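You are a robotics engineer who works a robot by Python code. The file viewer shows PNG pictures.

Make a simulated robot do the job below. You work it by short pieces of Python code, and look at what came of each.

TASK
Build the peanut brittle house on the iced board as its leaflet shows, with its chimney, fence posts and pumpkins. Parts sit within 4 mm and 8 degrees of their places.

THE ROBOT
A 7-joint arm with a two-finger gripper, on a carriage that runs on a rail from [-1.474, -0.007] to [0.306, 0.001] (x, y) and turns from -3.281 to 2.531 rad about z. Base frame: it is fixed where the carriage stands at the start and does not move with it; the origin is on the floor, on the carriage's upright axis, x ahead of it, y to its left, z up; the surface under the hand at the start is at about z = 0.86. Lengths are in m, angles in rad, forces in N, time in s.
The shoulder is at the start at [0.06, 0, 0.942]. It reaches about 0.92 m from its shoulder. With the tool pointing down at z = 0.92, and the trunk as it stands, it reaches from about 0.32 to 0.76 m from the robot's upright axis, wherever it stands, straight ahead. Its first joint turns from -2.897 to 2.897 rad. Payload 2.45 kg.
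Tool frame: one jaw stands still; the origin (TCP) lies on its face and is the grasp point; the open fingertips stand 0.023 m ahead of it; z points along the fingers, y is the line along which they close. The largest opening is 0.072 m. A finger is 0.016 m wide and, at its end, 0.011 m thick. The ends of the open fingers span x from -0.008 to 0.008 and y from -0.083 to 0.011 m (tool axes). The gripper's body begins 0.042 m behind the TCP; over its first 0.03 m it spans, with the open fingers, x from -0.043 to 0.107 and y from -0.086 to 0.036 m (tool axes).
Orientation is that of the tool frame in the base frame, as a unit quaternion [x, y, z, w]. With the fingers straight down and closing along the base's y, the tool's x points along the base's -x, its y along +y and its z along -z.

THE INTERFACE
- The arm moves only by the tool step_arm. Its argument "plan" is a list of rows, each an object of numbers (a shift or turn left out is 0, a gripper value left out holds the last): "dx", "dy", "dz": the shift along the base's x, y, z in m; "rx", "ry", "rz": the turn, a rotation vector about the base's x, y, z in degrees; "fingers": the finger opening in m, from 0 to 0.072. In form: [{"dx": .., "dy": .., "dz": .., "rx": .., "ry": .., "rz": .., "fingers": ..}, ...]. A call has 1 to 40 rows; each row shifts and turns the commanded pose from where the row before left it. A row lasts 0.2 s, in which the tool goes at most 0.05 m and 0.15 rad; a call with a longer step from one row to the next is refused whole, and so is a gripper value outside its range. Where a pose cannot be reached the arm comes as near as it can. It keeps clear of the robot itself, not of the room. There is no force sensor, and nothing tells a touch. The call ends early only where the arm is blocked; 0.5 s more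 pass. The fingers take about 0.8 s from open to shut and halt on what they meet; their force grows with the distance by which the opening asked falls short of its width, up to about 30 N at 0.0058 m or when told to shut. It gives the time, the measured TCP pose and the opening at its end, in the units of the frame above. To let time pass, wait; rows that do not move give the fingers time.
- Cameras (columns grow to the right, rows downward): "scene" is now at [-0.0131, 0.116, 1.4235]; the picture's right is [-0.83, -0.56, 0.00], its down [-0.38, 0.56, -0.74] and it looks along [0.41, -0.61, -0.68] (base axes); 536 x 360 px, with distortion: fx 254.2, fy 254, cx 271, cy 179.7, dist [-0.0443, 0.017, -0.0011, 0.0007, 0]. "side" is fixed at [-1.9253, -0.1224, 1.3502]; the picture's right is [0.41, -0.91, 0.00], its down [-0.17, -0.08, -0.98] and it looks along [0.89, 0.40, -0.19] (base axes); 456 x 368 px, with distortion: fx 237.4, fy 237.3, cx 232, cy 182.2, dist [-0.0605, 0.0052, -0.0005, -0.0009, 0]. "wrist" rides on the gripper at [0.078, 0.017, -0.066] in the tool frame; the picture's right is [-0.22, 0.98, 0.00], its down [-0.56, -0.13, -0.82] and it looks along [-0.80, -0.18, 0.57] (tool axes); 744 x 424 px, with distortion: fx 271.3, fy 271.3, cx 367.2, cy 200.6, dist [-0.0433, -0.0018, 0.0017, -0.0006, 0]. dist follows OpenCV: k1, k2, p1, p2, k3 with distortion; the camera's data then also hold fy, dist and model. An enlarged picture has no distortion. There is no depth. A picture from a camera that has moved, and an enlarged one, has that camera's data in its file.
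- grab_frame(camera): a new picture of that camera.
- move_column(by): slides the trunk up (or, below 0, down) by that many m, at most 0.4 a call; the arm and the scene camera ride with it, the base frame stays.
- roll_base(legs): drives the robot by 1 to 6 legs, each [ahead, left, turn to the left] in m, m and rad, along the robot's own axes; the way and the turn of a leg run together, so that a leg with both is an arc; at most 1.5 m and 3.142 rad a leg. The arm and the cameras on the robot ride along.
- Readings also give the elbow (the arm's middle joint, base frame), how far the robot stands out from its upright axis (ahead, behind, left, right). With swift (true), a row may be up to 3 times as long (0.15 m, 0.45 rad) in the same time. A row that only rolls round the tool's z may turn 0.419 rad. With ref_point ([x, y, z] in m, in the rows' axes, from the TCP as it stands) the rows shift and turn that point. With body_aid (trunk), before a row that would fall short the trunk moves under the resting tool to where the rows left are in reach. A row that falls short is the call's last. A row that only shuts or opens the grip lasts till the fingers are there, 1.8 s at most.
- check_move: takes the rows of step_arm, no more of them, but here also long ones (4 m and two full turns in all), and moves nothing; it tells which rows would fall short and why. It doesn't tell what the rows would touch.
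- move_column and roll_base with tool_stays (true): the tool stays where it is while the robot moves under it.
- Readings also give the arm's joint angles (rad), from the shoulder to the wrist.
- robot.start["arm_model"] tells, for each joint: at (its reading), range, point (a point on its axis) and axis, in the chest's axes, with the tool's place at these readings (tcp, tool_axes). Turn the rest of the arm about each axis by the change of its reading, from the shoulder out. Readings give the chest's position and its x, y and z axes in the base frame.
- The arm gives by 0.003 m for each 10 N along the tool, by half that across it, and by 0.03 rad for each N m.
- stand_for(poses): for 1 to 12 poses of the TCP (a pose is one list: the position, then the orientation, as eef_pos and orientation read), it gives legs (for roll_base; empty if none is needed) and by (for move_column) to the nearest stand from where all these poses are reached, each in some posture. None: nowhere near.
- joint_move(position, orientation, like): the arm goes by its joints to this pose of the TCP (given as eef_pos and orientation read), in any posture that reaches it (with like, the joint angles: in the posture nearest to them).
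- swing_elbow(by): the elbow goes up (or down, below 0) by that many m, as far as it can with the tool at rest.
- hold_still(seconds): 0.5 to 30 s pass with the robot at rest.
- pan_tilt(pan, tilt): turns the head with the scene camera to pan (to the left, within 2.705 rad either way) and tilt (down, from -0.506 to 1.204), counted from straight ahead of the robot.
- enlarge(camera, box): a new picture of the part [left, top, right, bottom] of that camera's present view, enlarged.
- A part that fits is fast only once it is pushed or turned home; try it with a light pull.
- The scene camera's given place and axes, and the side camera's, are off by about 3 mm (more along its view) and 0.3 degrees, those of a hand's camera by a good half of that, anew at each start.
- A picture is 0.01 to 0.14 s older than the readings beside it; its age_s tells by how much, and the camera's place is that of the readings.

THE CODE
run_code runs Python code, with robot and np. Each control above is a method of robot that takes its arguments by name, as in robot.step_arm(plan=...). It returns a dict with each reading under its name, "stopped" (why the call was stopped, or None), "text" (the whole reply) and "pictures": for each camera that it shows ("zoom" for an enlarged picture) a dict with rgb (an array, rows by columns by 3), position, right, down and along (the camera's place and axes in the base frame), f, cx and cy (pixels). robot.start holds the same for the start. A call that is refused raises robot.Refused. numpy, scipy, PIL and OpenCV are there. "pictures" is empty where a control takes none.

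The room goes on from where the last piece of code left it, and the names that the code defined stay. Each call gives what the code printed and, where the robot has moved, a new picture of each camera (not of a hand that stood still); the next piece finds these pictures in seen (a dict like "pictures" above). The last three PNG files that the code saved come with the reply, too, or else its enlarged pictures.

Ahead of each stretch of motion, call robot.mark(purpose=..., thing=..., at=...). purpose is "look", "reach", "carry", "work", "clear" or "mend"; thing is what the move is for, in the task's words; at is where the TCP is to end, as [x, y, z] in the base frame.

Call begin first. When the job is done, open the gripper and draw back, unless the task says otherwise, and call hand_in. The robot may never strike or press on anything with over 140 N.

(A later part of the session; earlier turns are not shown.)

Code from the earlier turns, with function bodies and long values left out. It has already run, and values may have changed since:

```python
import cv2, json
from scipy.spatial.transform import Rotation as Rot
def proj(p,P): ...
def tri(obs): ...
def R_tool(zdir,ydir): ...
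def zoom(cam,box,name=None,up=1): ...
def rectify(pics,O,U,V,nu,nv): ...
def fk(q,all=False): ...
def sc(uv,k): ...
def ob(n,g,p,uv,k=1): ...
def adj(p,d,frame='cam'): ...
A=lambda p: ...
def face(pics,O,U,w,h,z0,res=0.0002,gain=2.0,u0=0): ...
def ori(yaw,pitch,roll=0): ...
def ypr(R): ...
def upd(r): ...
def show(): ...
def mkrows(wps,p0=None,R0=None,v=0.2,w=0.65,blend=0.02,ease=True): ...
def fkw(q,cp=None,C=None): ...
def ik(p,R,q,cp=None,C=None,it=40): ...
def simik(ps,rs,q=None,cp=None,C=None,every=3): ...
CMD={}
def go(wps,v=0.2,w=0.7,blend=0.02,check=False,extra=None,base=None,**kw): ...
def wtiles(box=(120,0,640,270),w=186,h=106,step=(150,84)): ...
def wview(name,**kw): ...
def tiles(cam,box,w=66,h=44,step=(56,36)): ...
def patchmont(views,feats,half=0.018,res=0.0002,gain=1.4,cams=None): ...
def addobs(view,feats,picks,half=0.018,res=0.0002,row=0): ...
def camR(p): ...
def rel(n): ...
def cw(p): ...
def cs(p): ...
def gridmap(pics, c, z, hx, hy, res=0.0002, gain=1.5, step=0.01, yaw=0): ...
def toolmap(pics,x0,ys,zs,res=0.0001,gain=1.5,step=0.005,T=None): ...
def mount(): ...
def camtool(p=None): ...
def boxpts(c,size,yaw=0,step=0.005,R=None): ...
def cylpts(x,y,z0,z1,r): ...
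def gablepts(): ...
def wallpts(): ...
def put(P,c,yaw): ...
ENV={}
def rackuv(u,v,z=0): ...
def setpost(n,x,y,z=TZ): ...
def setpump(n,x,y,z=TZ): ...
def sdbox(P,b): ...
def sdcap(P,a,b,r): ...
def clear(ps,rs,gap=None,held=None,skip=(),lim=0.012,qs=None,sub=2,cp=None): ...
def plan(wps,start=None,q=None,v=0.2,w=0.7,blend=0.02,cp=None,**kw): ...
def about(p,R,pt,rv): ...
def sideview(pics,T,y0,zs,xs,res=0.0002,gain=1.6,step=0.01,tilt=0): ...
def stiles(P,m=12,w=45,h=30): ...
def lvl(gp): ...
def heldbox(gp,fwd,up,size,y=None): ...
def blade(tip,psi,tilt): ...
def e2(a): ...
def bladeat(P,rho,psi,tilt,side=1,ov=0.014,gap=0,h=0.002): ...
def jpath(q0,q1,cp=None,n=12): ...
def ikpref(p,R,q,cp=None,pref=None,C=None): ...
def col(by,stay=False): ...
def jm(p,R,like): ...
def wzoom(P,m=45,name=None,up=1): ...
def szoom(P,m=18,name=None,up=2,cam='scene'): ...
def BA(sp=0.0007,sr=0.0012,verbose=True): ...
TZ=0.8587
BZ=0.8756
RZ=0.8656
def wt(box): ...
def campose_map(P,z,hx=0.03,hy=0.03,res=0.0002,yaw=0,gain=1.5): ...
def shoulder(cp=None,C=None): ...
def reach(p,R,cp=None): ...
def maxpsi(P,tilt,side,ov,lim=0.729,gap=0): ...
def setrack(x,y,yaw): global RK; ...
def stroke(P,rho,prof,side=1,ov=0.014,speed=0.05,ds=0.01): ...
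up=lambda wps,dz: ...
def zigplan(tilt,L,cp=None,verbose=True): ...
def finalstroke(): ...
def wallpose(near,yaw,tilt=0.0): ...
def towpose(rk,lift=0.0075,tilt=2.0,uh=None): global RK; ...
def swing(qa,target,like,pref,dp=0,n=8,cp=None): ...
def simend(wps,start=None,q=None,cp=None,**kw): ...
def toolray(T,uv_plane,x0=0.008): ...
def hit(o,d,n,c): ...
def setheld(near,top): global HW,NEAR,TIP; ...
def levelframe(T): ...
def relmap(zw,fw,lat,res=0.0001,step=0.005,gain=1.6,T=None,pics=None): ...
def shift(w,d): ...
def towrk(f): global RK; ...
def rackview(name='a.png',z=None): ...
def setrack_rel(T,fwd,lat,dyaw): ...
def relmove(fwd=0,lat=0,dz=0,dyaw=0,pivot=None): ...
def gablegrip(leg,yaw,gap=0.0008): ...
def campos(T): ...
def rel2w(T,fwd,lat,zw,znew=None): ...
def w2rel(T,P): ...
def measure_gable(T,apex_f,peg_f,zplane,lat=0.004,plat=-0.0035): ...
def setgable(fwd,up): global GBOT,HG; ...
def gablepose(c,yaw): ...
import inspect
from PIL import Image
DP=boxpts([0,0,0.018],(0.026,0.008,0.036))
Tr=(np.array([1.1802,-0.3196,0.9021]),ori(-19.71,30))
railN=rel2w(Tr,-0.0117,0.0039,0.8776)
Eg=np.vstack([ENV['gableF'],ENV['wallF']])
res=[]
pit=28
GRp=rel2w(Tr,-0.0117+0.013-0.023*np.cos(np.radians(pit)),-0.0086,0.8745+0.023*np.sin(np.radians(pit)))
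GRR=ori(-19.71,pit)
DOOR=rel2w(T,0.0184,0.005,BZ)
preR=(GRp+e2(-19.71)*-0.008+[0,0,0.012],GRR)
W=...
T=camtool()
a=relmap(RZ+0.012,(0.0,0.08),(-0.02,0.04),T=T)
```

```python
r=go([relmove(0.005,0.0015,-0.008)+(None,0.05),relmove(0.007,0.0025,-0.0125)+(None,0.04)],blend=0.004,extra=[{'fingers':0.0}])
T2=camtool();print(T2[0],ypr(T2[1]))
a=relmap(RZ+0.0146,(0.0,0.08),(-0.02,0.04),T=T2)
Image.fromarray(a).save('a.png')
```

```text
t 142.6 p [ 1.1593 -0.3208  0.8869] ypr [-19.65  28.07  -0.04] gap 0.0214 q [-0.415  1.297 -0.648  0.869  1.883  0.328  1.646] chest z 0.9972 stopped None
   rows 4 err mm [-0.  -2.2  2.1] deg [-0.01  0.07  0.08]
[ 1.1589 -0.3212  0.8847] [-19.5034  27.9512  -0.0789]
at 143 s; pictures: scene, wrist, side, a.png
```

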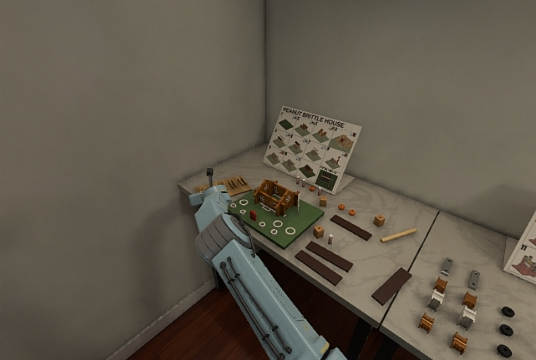

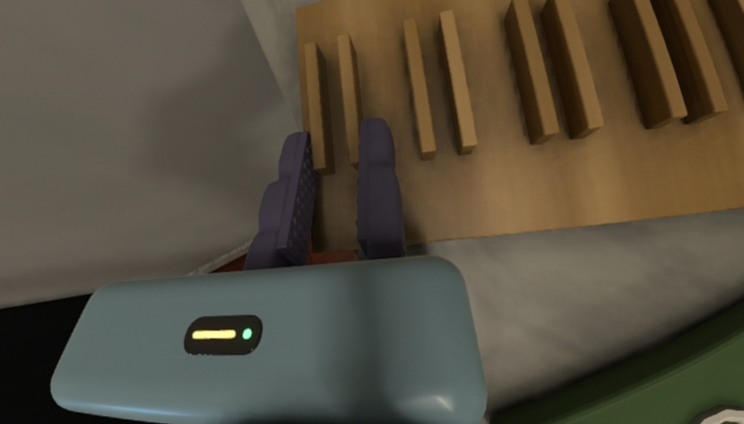

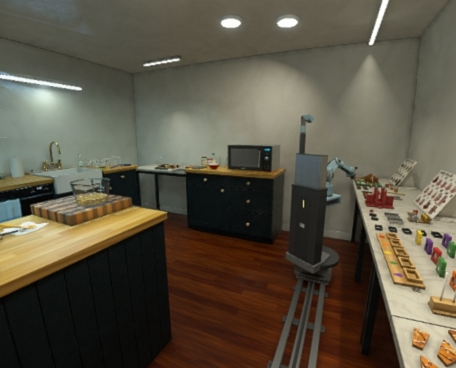

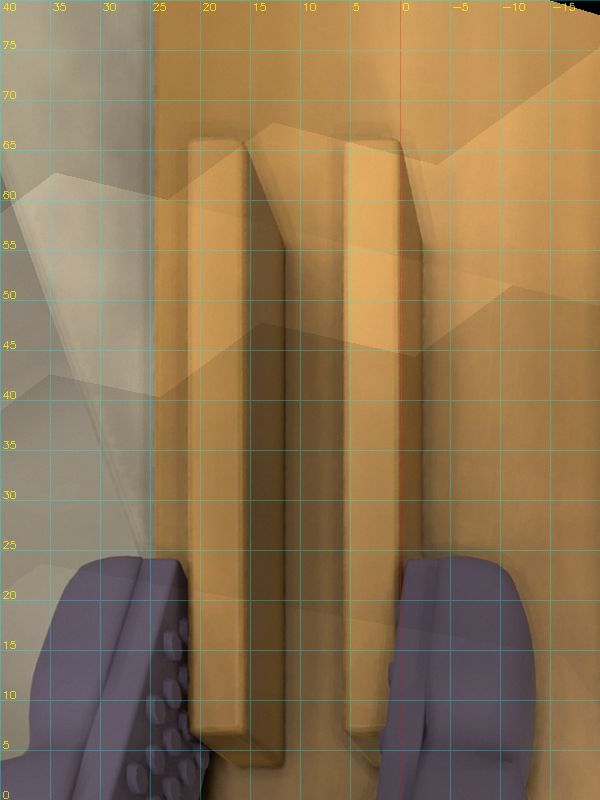

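```python
railN=rel2w(T2,0.007,0.0106,0.8776);print(railN)
yaw=-2;dy=yaw-ypr(T2[1])[0]
pe,Re=about(CMD['p'],CMD['R'],railN+(CMD['p']-T2[0]),[0,0,dy]);pe=pe+np.array([1.170,-0.355,0.8776])-railN
print(pe,ypr(Re),reach(pe,Re))
plan([(pe,Re,None,0.04)],blend=0.008,gap=0.021,skip=('rack',),lim=0.02,w=0.5)
robot.mark(purpose='carry',thing='rack',at=[float(x) for x in pe])
r=go([(pe,Re,None,0.04)],blend=0.012,w=0.5)
T3=camtool();print(T3[0],ypr(T3[1]))
a=relmap(RZ+0.0146,(0.0,0.08),(-0.02,0.04),T=T3)
Image.fromarray(a).save('a.png')
```

```text
[ 1.1691 -0.3136  0.8776]
[ 1.163  -0.3627  0.8848] [-2.2066 28.      0.    ] 0.7278742271301946
9 rows
   clearances mm: {'motor/table': (np.float64(7.8), 0), 'ffix/table': (np.float64(8.2), 0), 'fmov/table': (np.float64(8.2), 0), 'wrist/gableF': (np.float64(13.1), 9), 'motor/board': (np.float64(15.4), 0), 'flange/rings': (np.float64(18.1), 7)} | ik err 0.0 min q4 0.47 q6 0.32 q end [-0.2   1.44 -0.68  0.47  1.57  0.7   1.68]
t 144.8 p [ 1.163  -0.3626  0.8863] ypr [-2.54 28.15 -0.14] gap 0.0214 q [-0.208  1.429 -0.67   0.501  1.574  0.7    1.669] chest z 0.9972 stopped None
   rows 10 err mm [-0.   0.1  1.5] deg [-0.11  0.15 -0.27]
[ 1.1627 -0.3641  0.8857] [-2.3992 28.1541 -0.0393]
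at 145 s; pictures: scene, wrist, side, a.png
```

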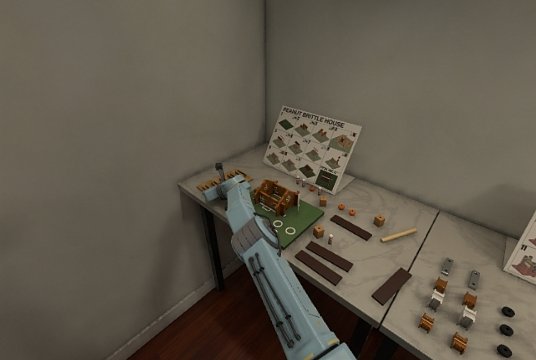

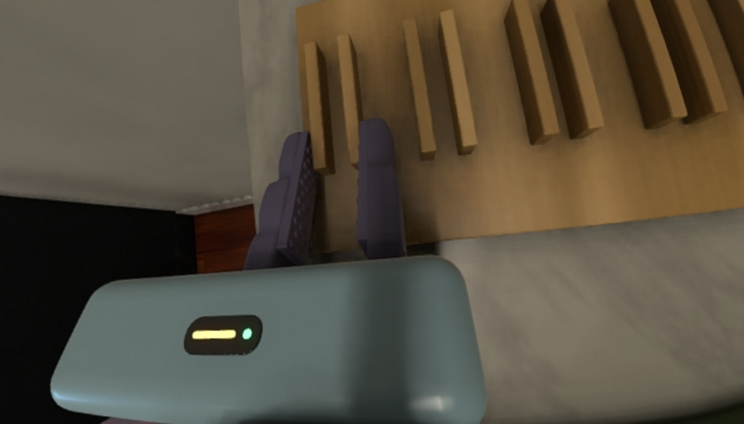

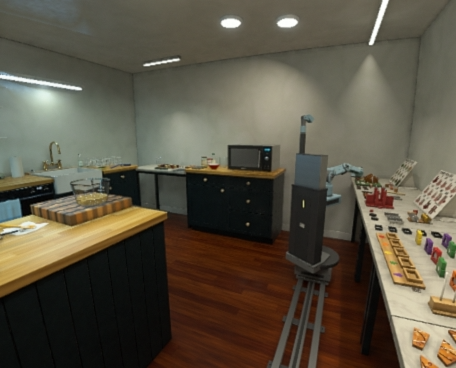

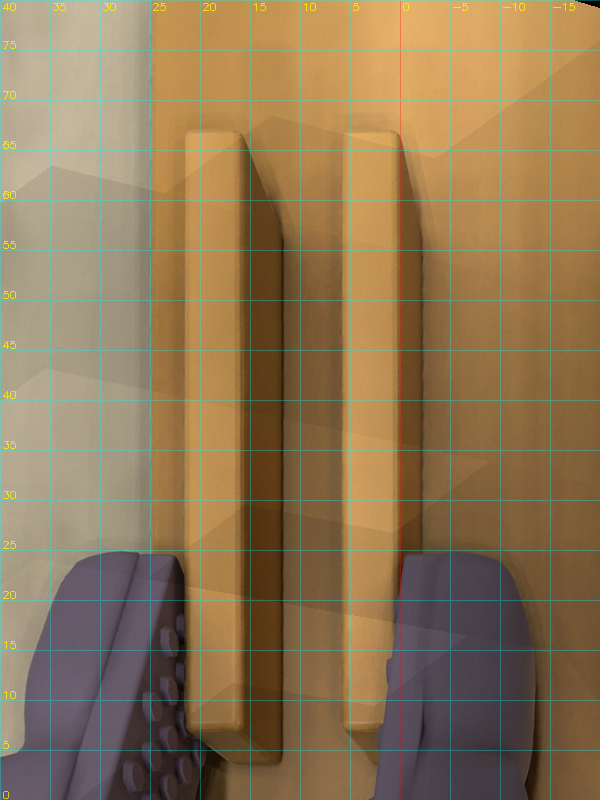

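```python
c=rel2w(T3,0.0075-0.035,0.0106+0.02,0);setrack(c[0],c[1],ypr(T3[1])[0]);print(RK,rackuv(.065,.11),np.linalg.norm(rackuv(.065,.11)[:2]-[1.219,-0.461]))
print(DOOR)
RD2=ori(90,105)
def doorgrip(c,clr=0.0): 
    tip=np.array([c[0]+0.013+clr,c[1]+0.0012,BZ+0.012]);return tip-RD2.apply([0,0,0.023])
G2=doorgrip(DOOR,0.002);pre2=G2+[0.001,0.004,0.03]
W=[relmove(-0.002,-0.003,0.003)+(None,0.04),relmove(-0.015,0,0.025)+(None,0.1),(np.array([1.09,-0.335,0.955]),ori(3,40),None),(pre2+[0.02,0.005,0.02],RD2,None),(pre2,RD2,None,0.1)]
e,qe=plan(W,blend=0.012,gap=0.038)
print(simend(W,blend=0.012).round(2))
e,qe=plan([(G2,RD2,None,0.06)],start=e,q=qe,blend=0.005,gap=0.038)
PK=np.array([0.9205,-0.4222,BZ]);G3=doorgrip(PK)
e,qe=plan([(G2+[0,0,0.018],RD2,None,0.06),(G3+[0,0,0.018],RD2,None,0.1),(G3,RD2,None,0.05)],start=e,q=qe,blend=0.005,gap=0.034,skip=('door',))
```

```text
(np.float64(1.136505679271839), np.float64(-0.3323340205443818), np.float64(-2.3991512204755154)) [ 1.1968 -0.445   0.    ] 0.027353534426082307
[ 0.9195 -0.346   0.8756]
21 rows
   clearances mm: {'ffix/rack': (np.float64(-0.6), 0), 'ffix/door': (np.float64(6.8), 21), 'motor/table': (np.float64(7.8), 0), 'ffix/table': (np.float64(8.2), 0), 'fmov/table': (np.float64(8.2), 0), 'fmov/rack': (np.float64(8.6), 1), 'fmov/door': (np.float64(10.7), 20)} | ik err 0.0 min q4 0.48 q6 0.7 q end [-0.52  1.02 -0.88  1.2   0.22  1.24  0.44]
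[[-0.2   1.44 -0.67  0.48  1.57  0.7   1.68]
 [-0.2   1.44 -0.67  0.48  1.57  0.71  1.68]
 [-0.22  1.39 -0.65  0.57  1.59  0.72  1.6 ]
 [-0.25  1.3  -0.64  0.73  1.59  0.76  1.51]
 [-0.3   1.2  -0.68  0.89  1.48  0.87  1.49]
 [-0.33  1.13 -0.72  0.98  1.34  0.97  1.49]
 [-0.33  1.11 -0.74  0.98  1.23  1.04  1.44]
 [-0.33  1.11 -0.75  0.96  1.13  1.12  1.37]
 [-0.33  1.11 -0.76  0.95  1.03  1.18  1.31]
 [-0.33  1.1  -0.77  0.93  0.94  1.24  1.24]
 [-0.33  1.1  -0.78  0.91  0.85  1.3   1.17]
 [-0.33  1.1  -0.79  0.9   0.76  1.35  1.09]
 [-0.34  1.09 -0.8   0.89  0.67  1.39  1.01]
 [-0.35  1.09 -0.81  0.89  0.59  1.42  0.93]
 [-0.36  1.09 -0.82  0.9   0.51  1.45  0.85]
 [-0.38  1.08 -0.83  0.91  0.44  1.46  0.77]
 [-0.4   1.07 -0.84  0.93  0.37  1.46  0.69]
 [-0.43  1.06 -0.85  0.97  0.31  1.45  0.62]
 [-0.46  1.05 -0.86  1.    0.25  1.42  0.55]
 [-0.49  1.04 -0.88  1.05  0.2   1.38  0.48]
 [-0.51  1.03 -0.88  1.12  0.19  1.32  0.45]
 [-0.52  1.02 -0.88  1.18  0.21  1.26  0.44]
 [-0.52  1.02 -0.88  1.2   0.22  1.24  0.44]]
4 rows
   clearances mm: {'fmov/rings': (np.float64(1.2), 4), 'ffix/door': (np.float64(2.0), 4), 'fmov/door': (np.float64(9.2), 1), 'ffix/board': (np.float64(9.9), 4), 'fmov/board': (np.float64(9.9), 4)} | ik err 0.0 min q4 1.2 q6 1.18 q end [-0.51  1.05 -0.86  1.22  0.27  1.18  0.45]
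8 rows
   clearances mm: {'ffix/wallF': (np.float64(3.0), 7), 'fmov/wallF': (np.float64(3.0), 7), 'ffix/icing': (np.float64(3.2), 8), 'fmov/icing': (np.float64(3.5), 8), 'fmov/rings': (np.float64(4.0), 0), 'ffix/board': (np.float64(9.9), 8), 'fmov/board': (np.float64(9.9), 8)} | ik err 0.0 min q4 0.99 q6 1.18 q end [-0.34  1.12 -0.84  1.01  0.23  1.28  0.37]
at 145 s; pictures: none, as the robot has not moved
```

```python
robot.mark(purpose='clear',thing='rack',at=[float(x) for x in W[1][0]])
upd(robot.step_arm(plan=[{'fingers':0.033}]))
robot.mark(purpose='reach',thing='door',at=[float(x) for x in G2])
r=go(W,blend=0.012)
T=camtool();print(T[0],ypr(T[1]),(T[1]*RD2.inv()).as_rotvec(degrees=True))
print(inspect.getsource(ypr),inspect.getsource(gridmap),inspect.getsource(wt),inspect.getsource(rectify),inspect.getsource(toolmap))
```

```text
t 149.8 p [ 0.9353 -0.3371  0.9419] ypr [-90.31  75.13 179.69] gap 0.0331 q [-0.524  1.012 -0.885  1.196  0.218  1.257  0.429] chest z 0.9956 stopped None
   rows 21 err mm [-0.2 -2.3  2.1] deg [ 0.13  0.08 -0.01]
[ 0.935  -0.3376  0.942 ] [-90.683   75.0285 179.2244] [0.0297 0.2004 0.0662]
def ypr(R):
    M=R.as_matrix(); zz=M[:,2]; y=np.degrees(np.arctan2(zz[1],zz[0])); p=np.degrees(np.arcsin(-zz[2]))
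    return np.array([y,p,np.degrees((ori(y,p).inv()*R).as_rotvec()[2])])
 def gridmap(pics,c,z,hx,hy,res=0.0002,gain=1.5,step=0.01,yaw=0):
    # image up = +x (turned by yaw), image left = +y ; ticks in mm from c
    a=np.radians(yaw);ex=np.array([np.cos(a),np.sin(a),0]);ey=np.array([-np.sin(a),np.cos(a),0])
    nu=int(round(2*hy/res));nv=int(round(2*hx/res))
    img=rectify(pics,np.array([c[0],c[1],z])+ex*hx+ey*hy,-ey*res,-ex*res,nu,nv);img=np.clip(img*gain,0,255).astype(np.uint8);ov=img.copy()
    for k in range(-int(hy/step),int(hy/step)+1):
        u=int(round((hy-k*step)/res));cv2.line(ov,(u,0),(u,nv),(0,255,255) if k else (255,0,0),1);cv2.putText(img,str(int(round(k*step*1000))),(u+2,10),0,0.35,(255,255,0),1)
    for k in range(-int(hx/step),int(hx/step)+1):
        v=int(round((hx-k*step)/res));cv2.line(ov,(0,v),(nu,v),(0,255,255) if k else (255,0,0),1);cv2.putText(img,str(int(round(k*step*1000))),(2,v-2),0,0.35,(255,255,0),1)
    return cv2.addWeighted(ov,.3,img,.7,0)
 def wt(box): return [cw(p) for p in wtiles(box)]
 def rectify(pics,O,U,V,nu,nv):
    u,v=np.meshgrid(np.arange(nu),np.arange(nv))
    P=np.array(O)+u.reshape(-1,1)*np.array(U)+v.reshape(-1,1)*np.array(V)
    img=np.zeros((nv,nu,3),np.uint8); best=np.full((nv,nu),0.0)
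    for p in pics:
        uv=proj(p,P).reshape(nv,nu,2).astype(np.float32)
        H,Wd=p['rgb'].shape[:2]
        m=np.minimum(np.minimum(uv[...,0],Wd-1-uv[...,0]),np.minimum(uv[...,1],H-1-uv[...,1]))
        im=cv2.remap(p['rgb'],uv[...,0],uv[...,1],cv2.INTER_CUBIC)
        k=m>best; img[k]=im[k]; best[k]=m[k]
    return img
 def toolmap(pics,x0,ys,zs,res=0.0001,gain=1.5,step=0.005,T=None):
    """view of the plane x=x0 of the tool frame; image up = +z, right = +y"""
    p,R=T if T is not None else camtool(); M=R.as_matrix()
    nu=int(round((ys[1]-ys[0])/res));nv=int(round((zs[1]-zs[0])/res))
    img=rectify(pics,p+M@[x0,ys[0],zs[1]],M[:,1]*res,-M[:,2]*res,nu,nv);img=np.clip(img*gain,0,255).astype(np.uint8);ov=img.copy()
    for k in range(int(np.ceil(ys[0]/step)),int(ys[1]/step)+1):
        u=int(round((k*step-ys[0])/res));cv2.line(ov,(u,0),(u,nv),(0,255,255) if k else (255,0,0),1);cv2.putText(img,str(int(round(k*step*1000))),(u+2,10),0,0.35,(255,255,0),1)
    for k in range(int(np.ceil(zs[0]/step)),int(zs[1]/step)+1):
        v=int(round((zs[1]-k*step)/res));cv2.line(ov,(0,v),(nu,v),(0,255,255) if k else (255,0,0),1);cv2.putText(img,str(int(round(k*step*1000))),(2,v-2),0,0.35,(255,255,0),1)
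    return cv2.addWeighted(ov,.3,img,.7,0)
at 150 s; pictures: scene, wrist, side
```

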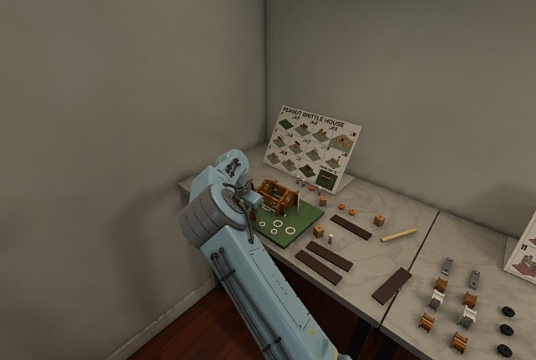

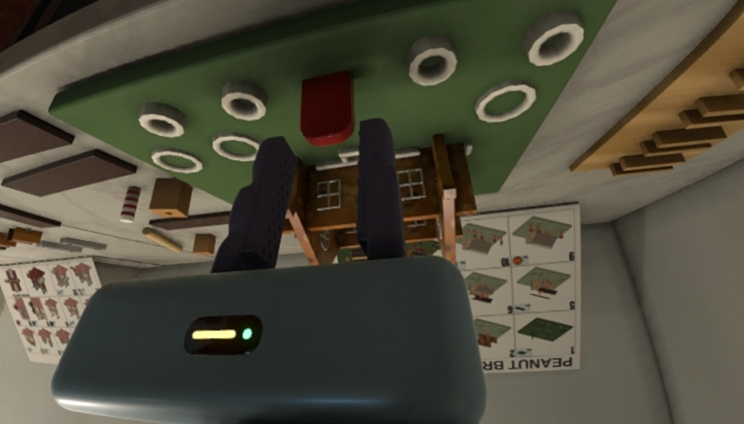

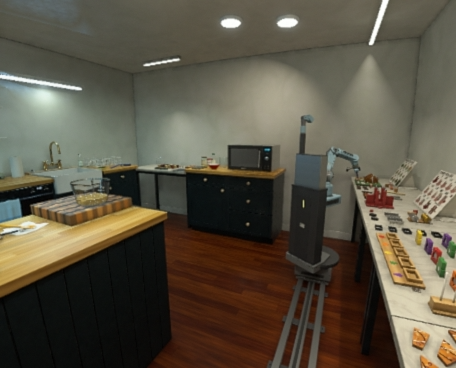

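```python
def autopics(P,cam='wrist'):
    if cam=='wrist':
        f=cw(robot.grab_frame(camera='wrist')['pictures']['wrist']);uv=proj(f,P)
        box=(max(0,uv[:,0].min()-4),max(0,uv[:,1].min()-4),min(744,uv[:,0].max()+4),min(424,uv[:,1].max()+4))
        return [cw(p) for p in tiles('wrist',box,132,75,(110,60))]
    return stiles(P,m=3)
def pmap(c,ex,ey,ar,br,res=0.0001,step=0.005,gain=1.6,pics=None,cam='wrist',alpha=.3):
    """plane through c; image right = ex, up = ey; ticks in mm from c"""
    c,ex,ey=[np.array(v,float) for v in (c,ex,ey)]
    if pics is None: pics=autopics(np.array([c+ex*a+ey*b for a in ar for b in br]),cam)
    nu=int(round((ar[1]-ar[0])/res));nv=int(round((br[1]-br[0])/res))
    img=np.clip(rectify(pics,c+ex*ar[0]+ey*br[1],ex*res,-ey*res,nu,nv)*gain,0,255).astype(np.uint8);ov=img.copy()
    for k in range(int(np.ceil(ar[0]/step-1e-6)),int(np.floor(ar[1]/step+1e-6))+1):
        u=int(round((k*step-ar[0])/res));cv2.line(ov,(u,0),(u,nv),(0,255,255) if k else (255,0,0),1);cv2.putText(img,str(int(round(k*step*1000))),(u+2,10),0,0.35,(255,255,0),1)
    for k in range(int(np.ceil(br[0]/step-1e-6)),int(np.floor(br[1]/step+1e-6))+1):
        v=int(round((br[1]-k*step)/res));cv2.line(ov,(0,v),(nu,v),(0,255,255) if k else (255,0,0),1);cv2.putText(img,str(int(round(k*step*1000))),(2,v-2),0,0.35,(255,255,0),1)
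    return cv2.addWeighted(ov,alpha,img,1-alpha,0)
def sv(name,*ims):
    H=max(i.shape[0] for i in ims);Image.fromarray(np.hstack([np.pad(i,((0,H-i.shape[0]),(0,4),(0,0))) for i in ims])).save(name)
X,Y,Z=np.eye(3)
a=pmap(DOOR,X,Y,(-0.025,0.025),(-0.025,0.02),gain=2.2)
b=pmap(DOOR+[0,0.004,0],X,Z,(-0.025,0.025),(-0.005,0.05),gain=2.2)
sv('a.png',a,b)
print(T[0]-DOOR, G2-DOOR)
```

```text
[0.0155 0.0084 0.0664] [0.015  0.0072 0.0342]
at 150 s; pictures: a.png
```

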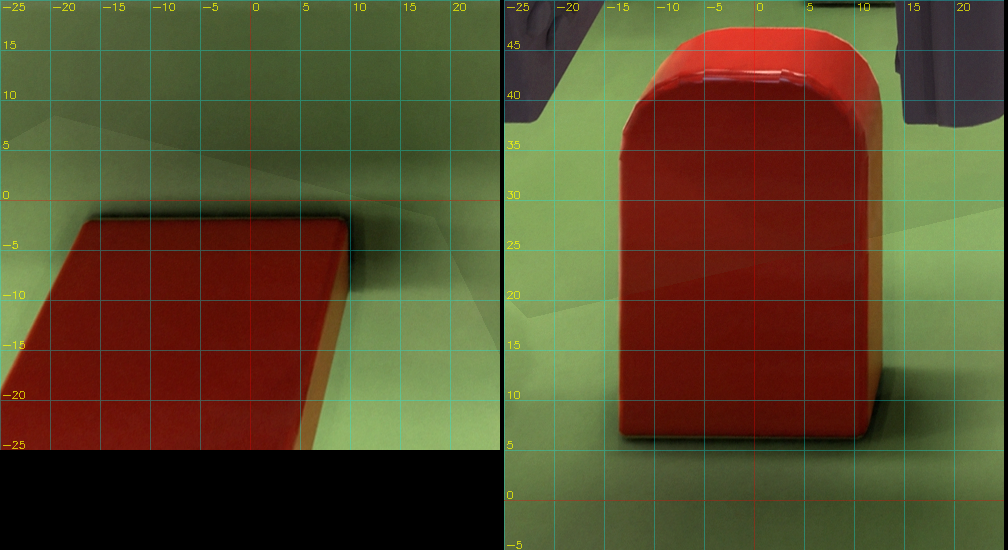

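```python
c0=np.array([0.92,-0.3457,0.885])
a=pmap(c0,X,Y,(-0.12,0.12),(-0.06,0.03),res=0.0002,step=0.01,gain=1.6)
sv('a.png',a)
b=pmap([0.92,-0.4222,0.8815],X,Y,(-0.04,0.04),(-0.02,0.02),gain=1.8)
sv('b.png',b)
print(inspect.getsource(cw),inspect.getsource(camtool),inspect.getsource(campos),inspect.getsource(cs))
f=cw(robot.grab_frame(camera='wrist')['pictures']['wrist']);print(f['position']-DOOR)
```

```text
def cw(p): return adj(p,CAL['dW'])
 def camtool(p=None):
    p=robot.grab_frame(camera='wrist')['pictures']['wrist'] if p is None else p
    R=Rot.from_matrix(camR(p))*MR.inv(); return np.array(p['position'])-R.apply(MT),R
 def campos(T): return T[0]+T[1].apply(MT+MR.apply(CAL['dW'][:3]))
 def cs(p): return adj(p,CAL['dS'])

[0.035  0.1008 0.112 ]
at 150 s; pictures: a.png, b.png
```

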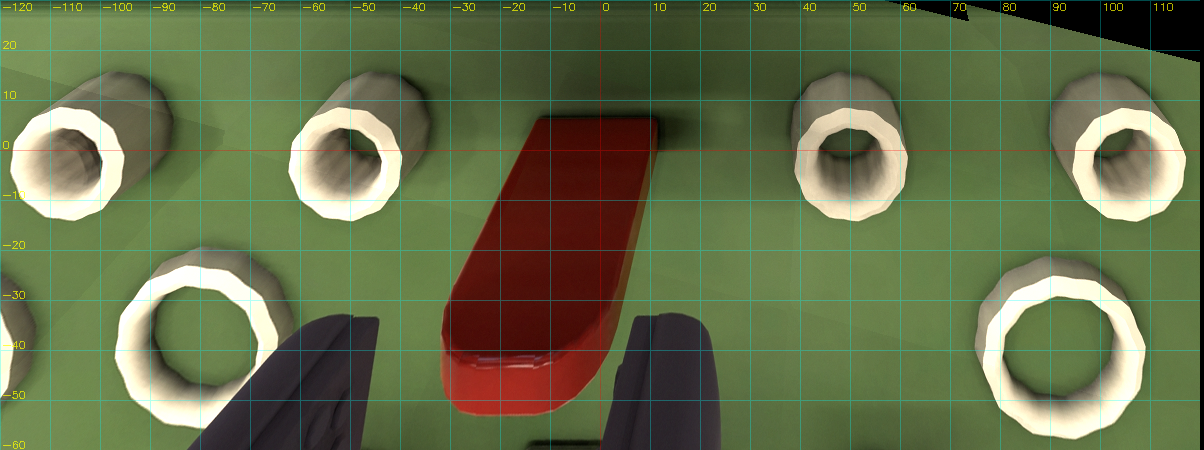

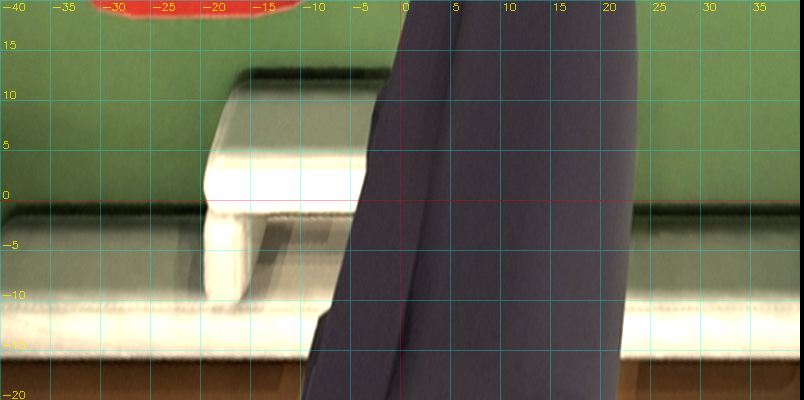

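```python
De=DOOR+[-0.0031,-0.005,0]
d=doorgrip(De,0.0018)+[0,0,0.0008]-T[0];print(d)
P=CMD['p']+d
r=go([(P+[0,0.001,0.02],RD2,None,0.06),(P,RD2,None,0.06)],blend=0.005)
T=camtool();print(T[0]-De,doorgrip(De)-De)
a=pmap(De+[0,0,0.0008],X,Y,(-0.025,0.025),(-0.025,0.02),gain=2.2)
b=pmap(De+[0,0.004,0.0008],X,Z,(-0.025,0.025),(-0.005,0.05),gain=2.2)
sv('a.png',a,b)
```

```text
[-0.0038 -0.0062 -0.0314]
t 150.9 p [ 0.9318 -0.3415  0.9097] ypr [-90.39  75.13 179.77] gap 0.0331 q [-0.513  1.044 -0.862  1.232  0.265  1.178  0.438] chest z 0.9956 stopped None
   rows 4 err mm [ 0.1 -0.5  1.2] deg [ 0.13  0.06 -0.17]
[0.0145 0.01   0.0337] [0.013  0.0072 0.0342]
at 151 s; pictures: scene, wrist, side, a.png
```

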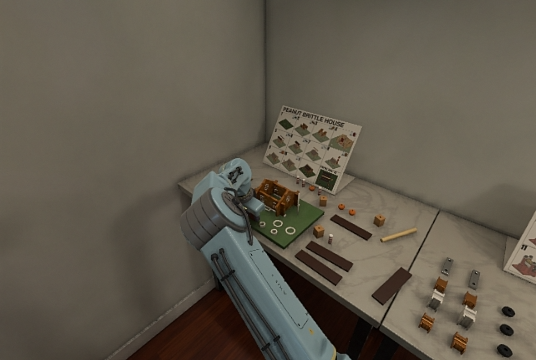

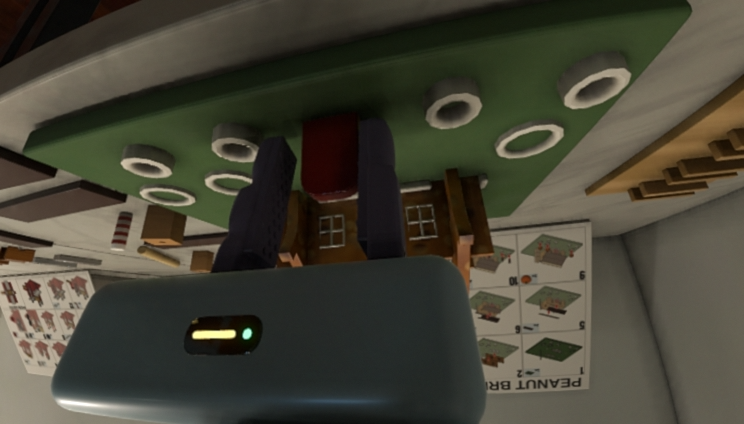

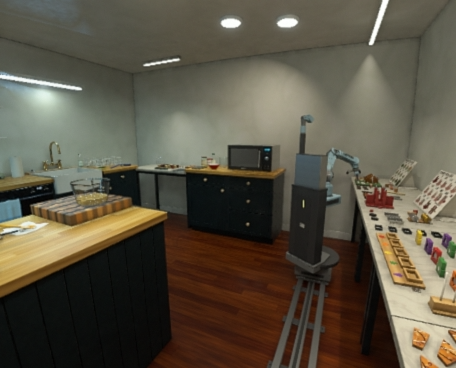

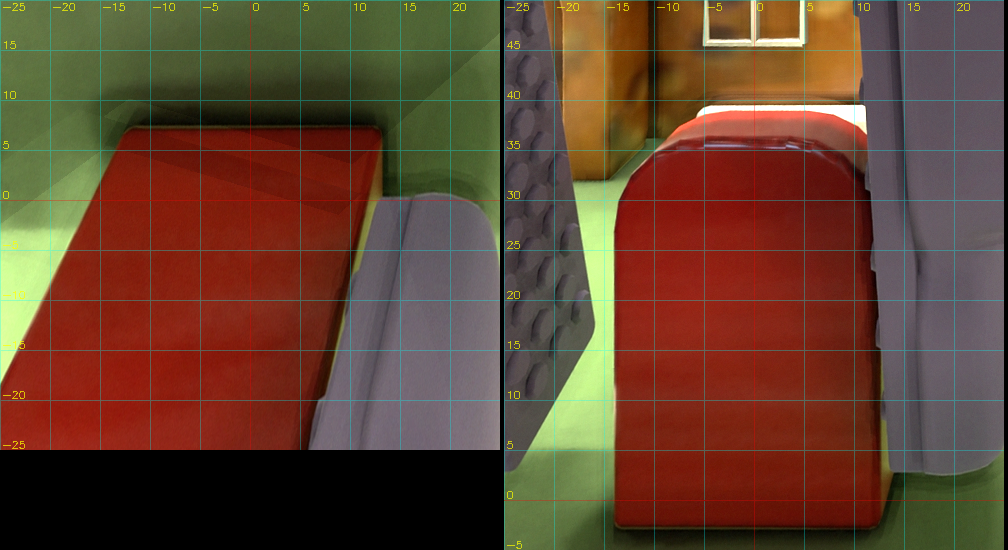

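```python
upd(robot.step_arm(plan=[{'fingers':0.0}])); show()
Tg=camtool();print(Tg[0]-De)
b=pmap(De+[0,0.006,0],X,Z,(-0.025,0.025),(-0.005,0.05),gain=2.2)
P0=CMD['p'].copy();zdoor=P0[2]
H=P0+[0.0013,-0.0735,0.0115]
robot.mark(purpose='carry',thing='door',at=[float(x) for x in H-[0,0,0.0115]])
r=go([(P0+[0,-0.002,0.014],RD2,None,0.07),(H+[0,0.012,0.004],RD2,None,0.12),(H,RD2,None,0.04)],blend=0.007)
T=camtool();print(T[0]-Tg[0],(T[1]*Tg[1].inv()).as_rotvec(degrees=True))
a=pmap([0.92,-0.4222,0.8815],X,Y,(-0.03,0.03),(-0.02,0.025),gain=1.8)
sv('a.png',a,b)
zoom('wrist',[280,80,420,200],'b.png',2)
```

```text
t 151.7 p [ 0.9317 -0.3415  0.9098] ypr [-90.39  75.13 179.77] gap 0.025 q [-0.513  1.044 -0.862  1.232  0.265  1.178  0.438] chest z 0.9956 stopped None
[0.0144 0.01   0.0338]
t 153.4 p [ 0.9325 -0.4149  0.9217] ypr [-91.03  75.29 179.13] gap 0.025 q [-0.333  1.103 -0.834  0.998  0.208  1.309  0.367] chest z 0.9956 stopped None
   rows 7 err mm [-0.5 -0.4  1.7] deg [ 0.29  0.22 -0.19]
[-0.0006 -0.0742  0.0132] [-0.0097  0.1342 -0.0183]
at 153 s; pictures: scene, wrist, side, a.png, b.png
```

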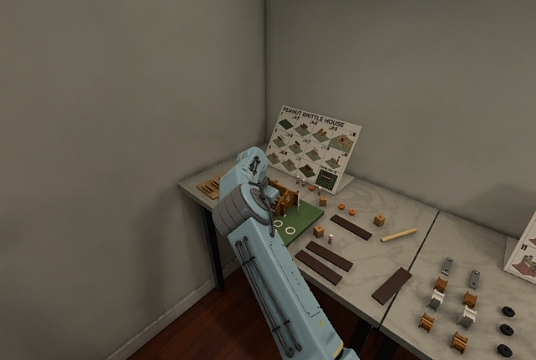

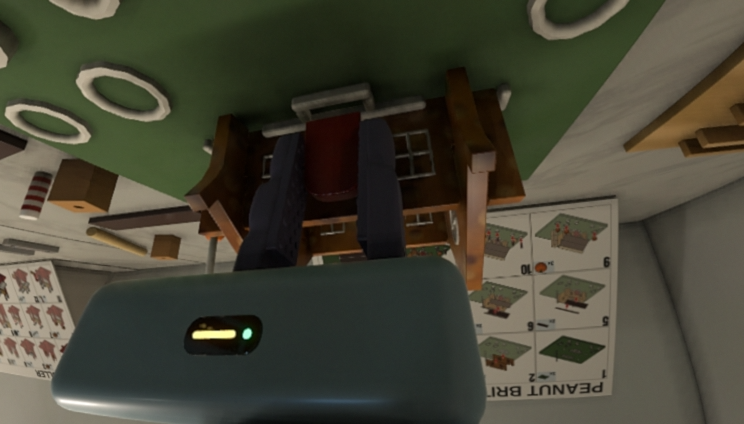

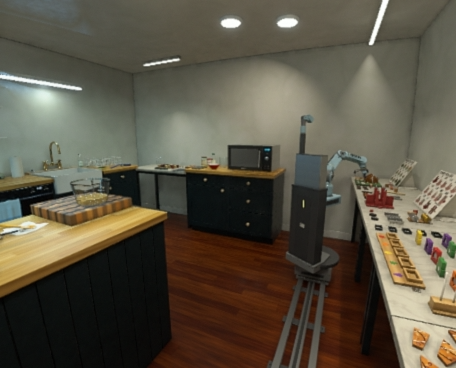

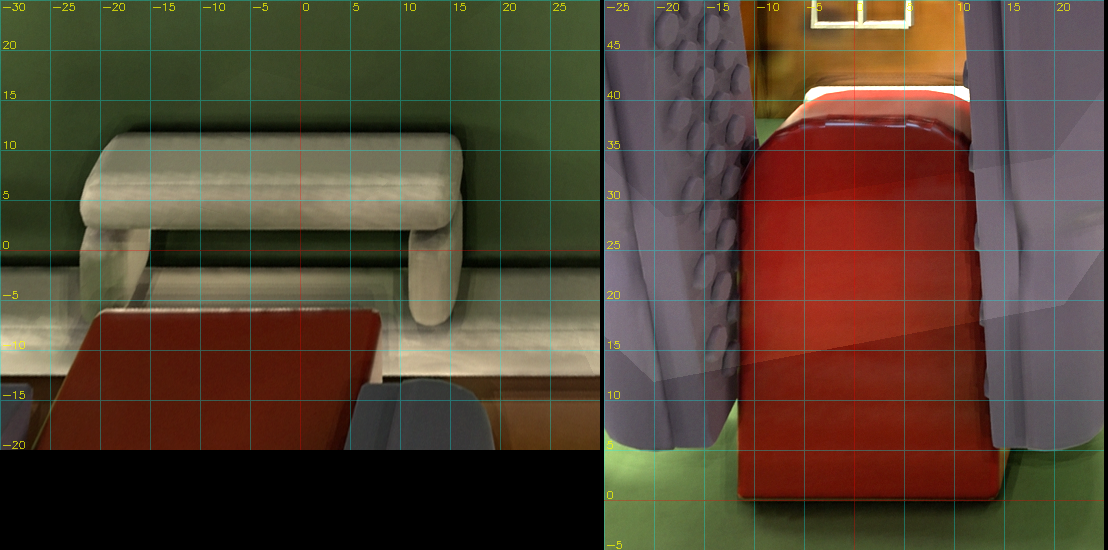

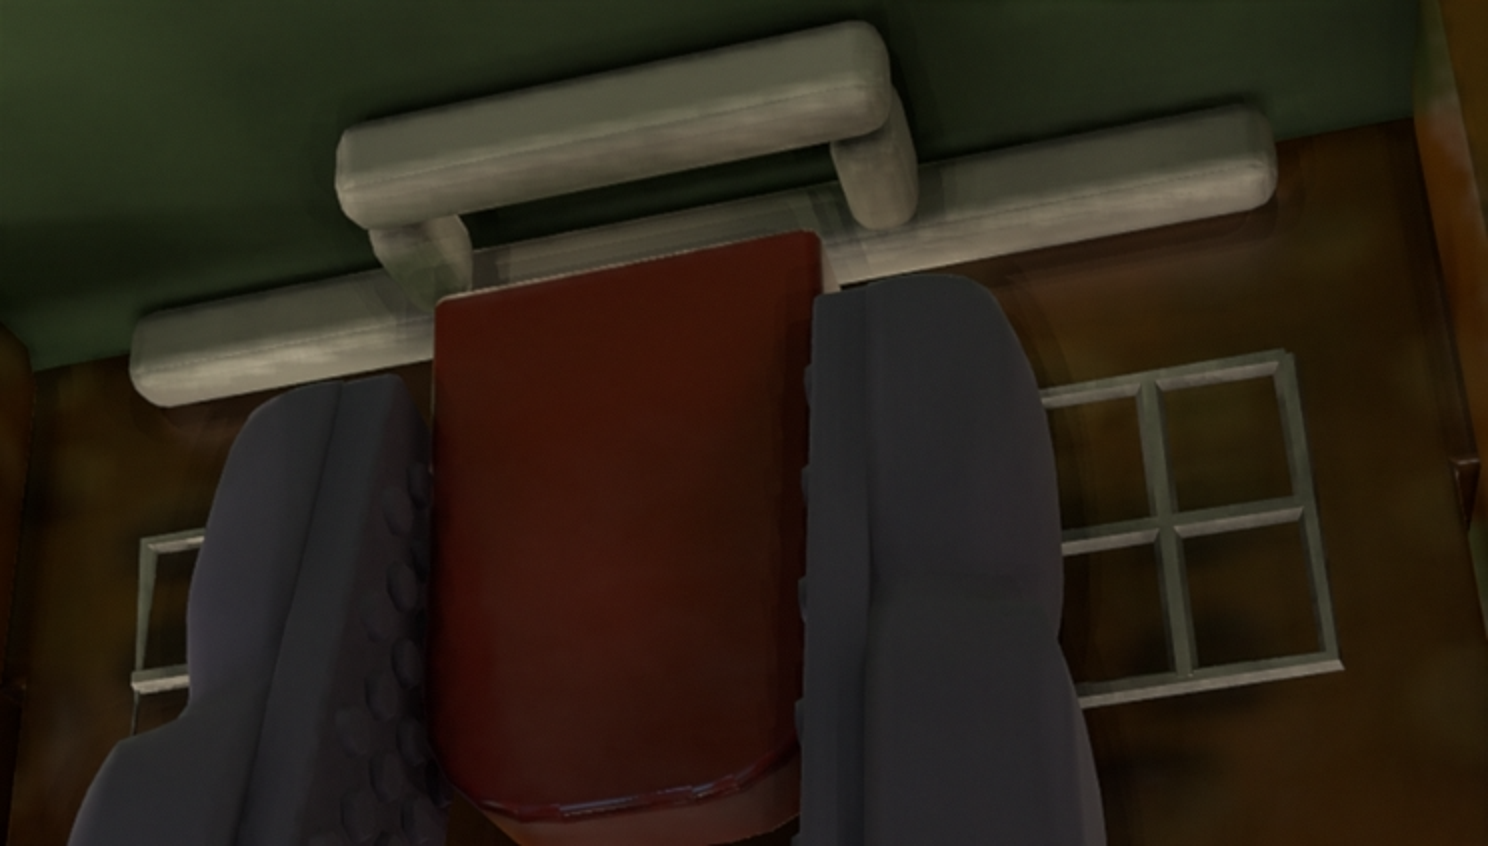

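```python
P=CMD['p']+[0,-0.0005,0]
r=go([(P+[0,0,-0.003],RD2,None,0.03),(P+[0,0,-0.0122],RD2,None,0.025)],blend=0.003)
T=camtool();print(T[0]-Tg[0],(T[1]*Tg[1].inv()).as_rotvec(degrees=True))
zoom('wrist',[280,80,420,200],'b.png',2)
```

```text
t 154.3 p [ 0.9343 -0.4144  0.9113] ypr [-90.39  75.13 179.77] gap 0.025 q [-0.332  1.119 -0.827  1.005  0.222  1.283  0.375] chest z 0.9956 stopped None
   rows 3 err mm [1.3 0.6 3.5] deg [ 0.13  0.06 -0.17]
[ 0.0019 -0.076   0.0029] [-0.1073  0.0914  0.0832]
at 154 s; pictures: scene, wrist, side, b.png
```

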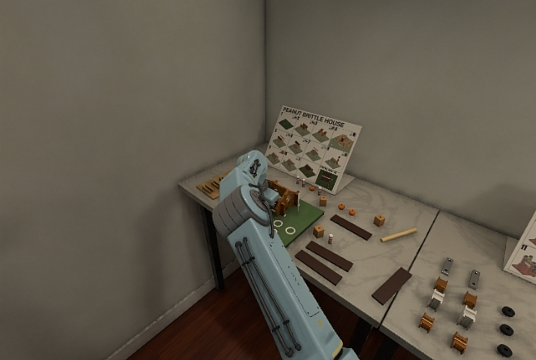

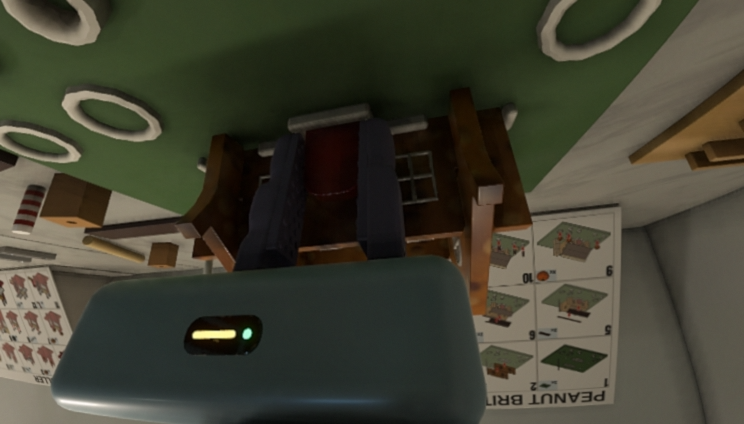

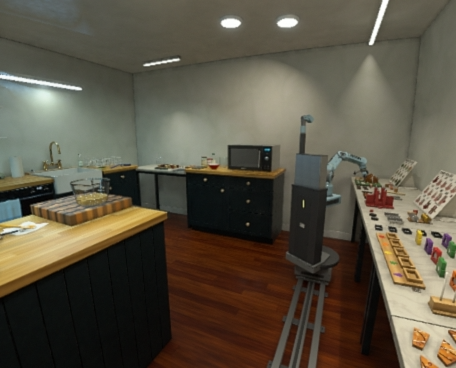

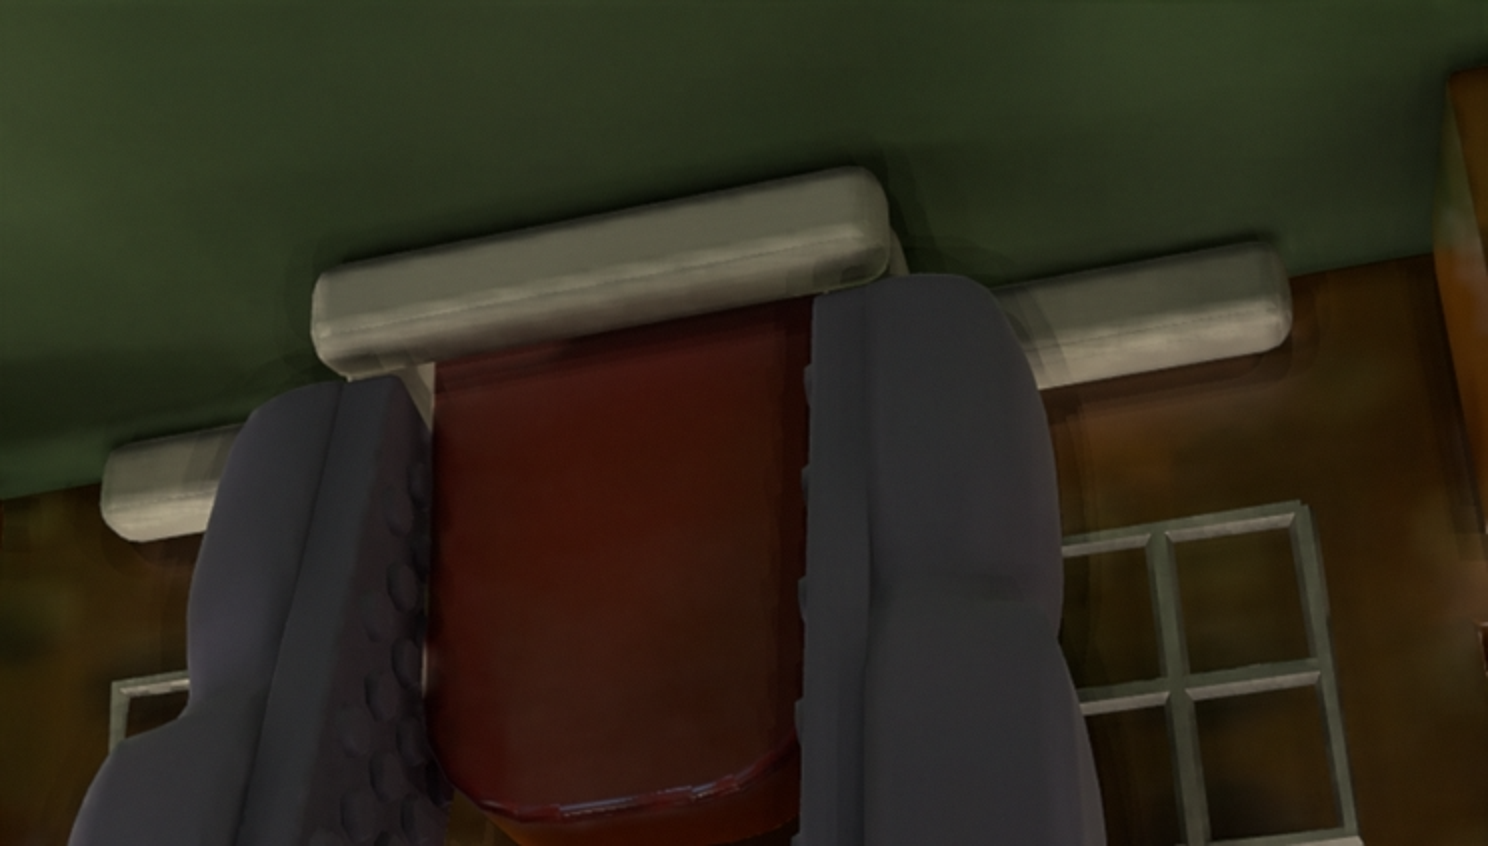

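```python
Rr=T[1]*Tg[1].inv();c=T[0]+Rr.apply(De+[0,0.006,0]-Tg[0])
b=pmap(c,Rr.apply(X),Rr.apply(Z),(-0.025,0.025),(-0.015,0.04),gain=2.2)
a=pmap([0.92,-0.4222,0.8815],X,Y,(-0.03,0.03),(-0.02,0.025),gain=1.8)
sv('a.png',a,b);print(campos(T)-c,campos(T)-[0.92,-0.4222,0.8815])
```

```text
[0.0341 0.0965 0.0792] [0.0323 0.0976 0.0763]
at 154 s; pictures: a.png
```

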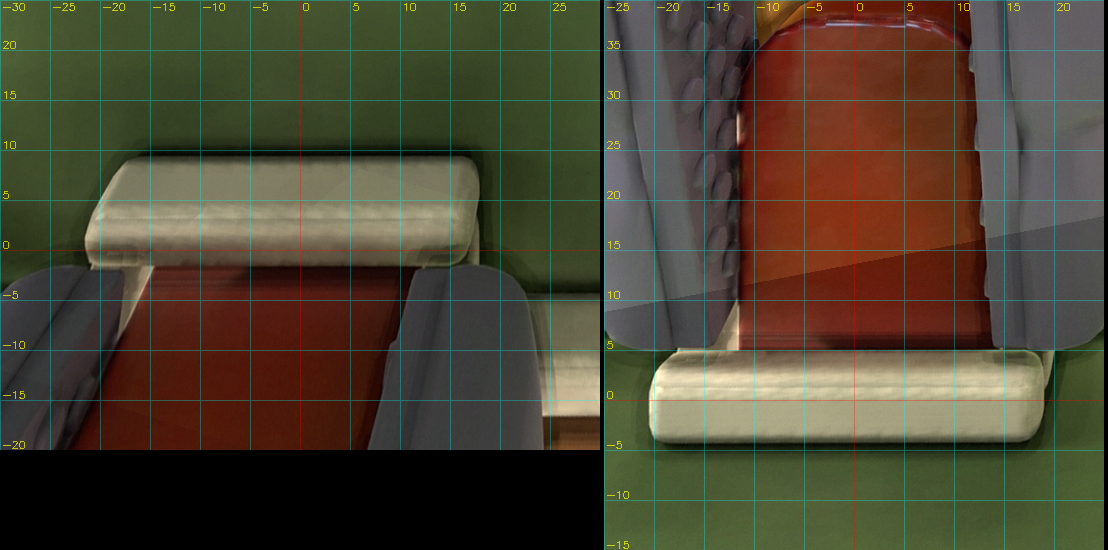

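```python
c=np.array([0.56,-0.5,TZ+0.006])
SP=stiles(np.array([[0.36,-0.3,TZ],[0.76,-0.3,TZ],[0.76,-0.72,TZ],[0.36,-0.72,TZ]]),m=0)
print(len(SP))
a=pmap(c,X,Y,(-0.2,0.2),(-0.23,0.2),res=0.0004,step=0.02,gain=1.8,pics=SP)
sv('a.png',a)
```

```text
35
at 154 s; pictures: a.png
```

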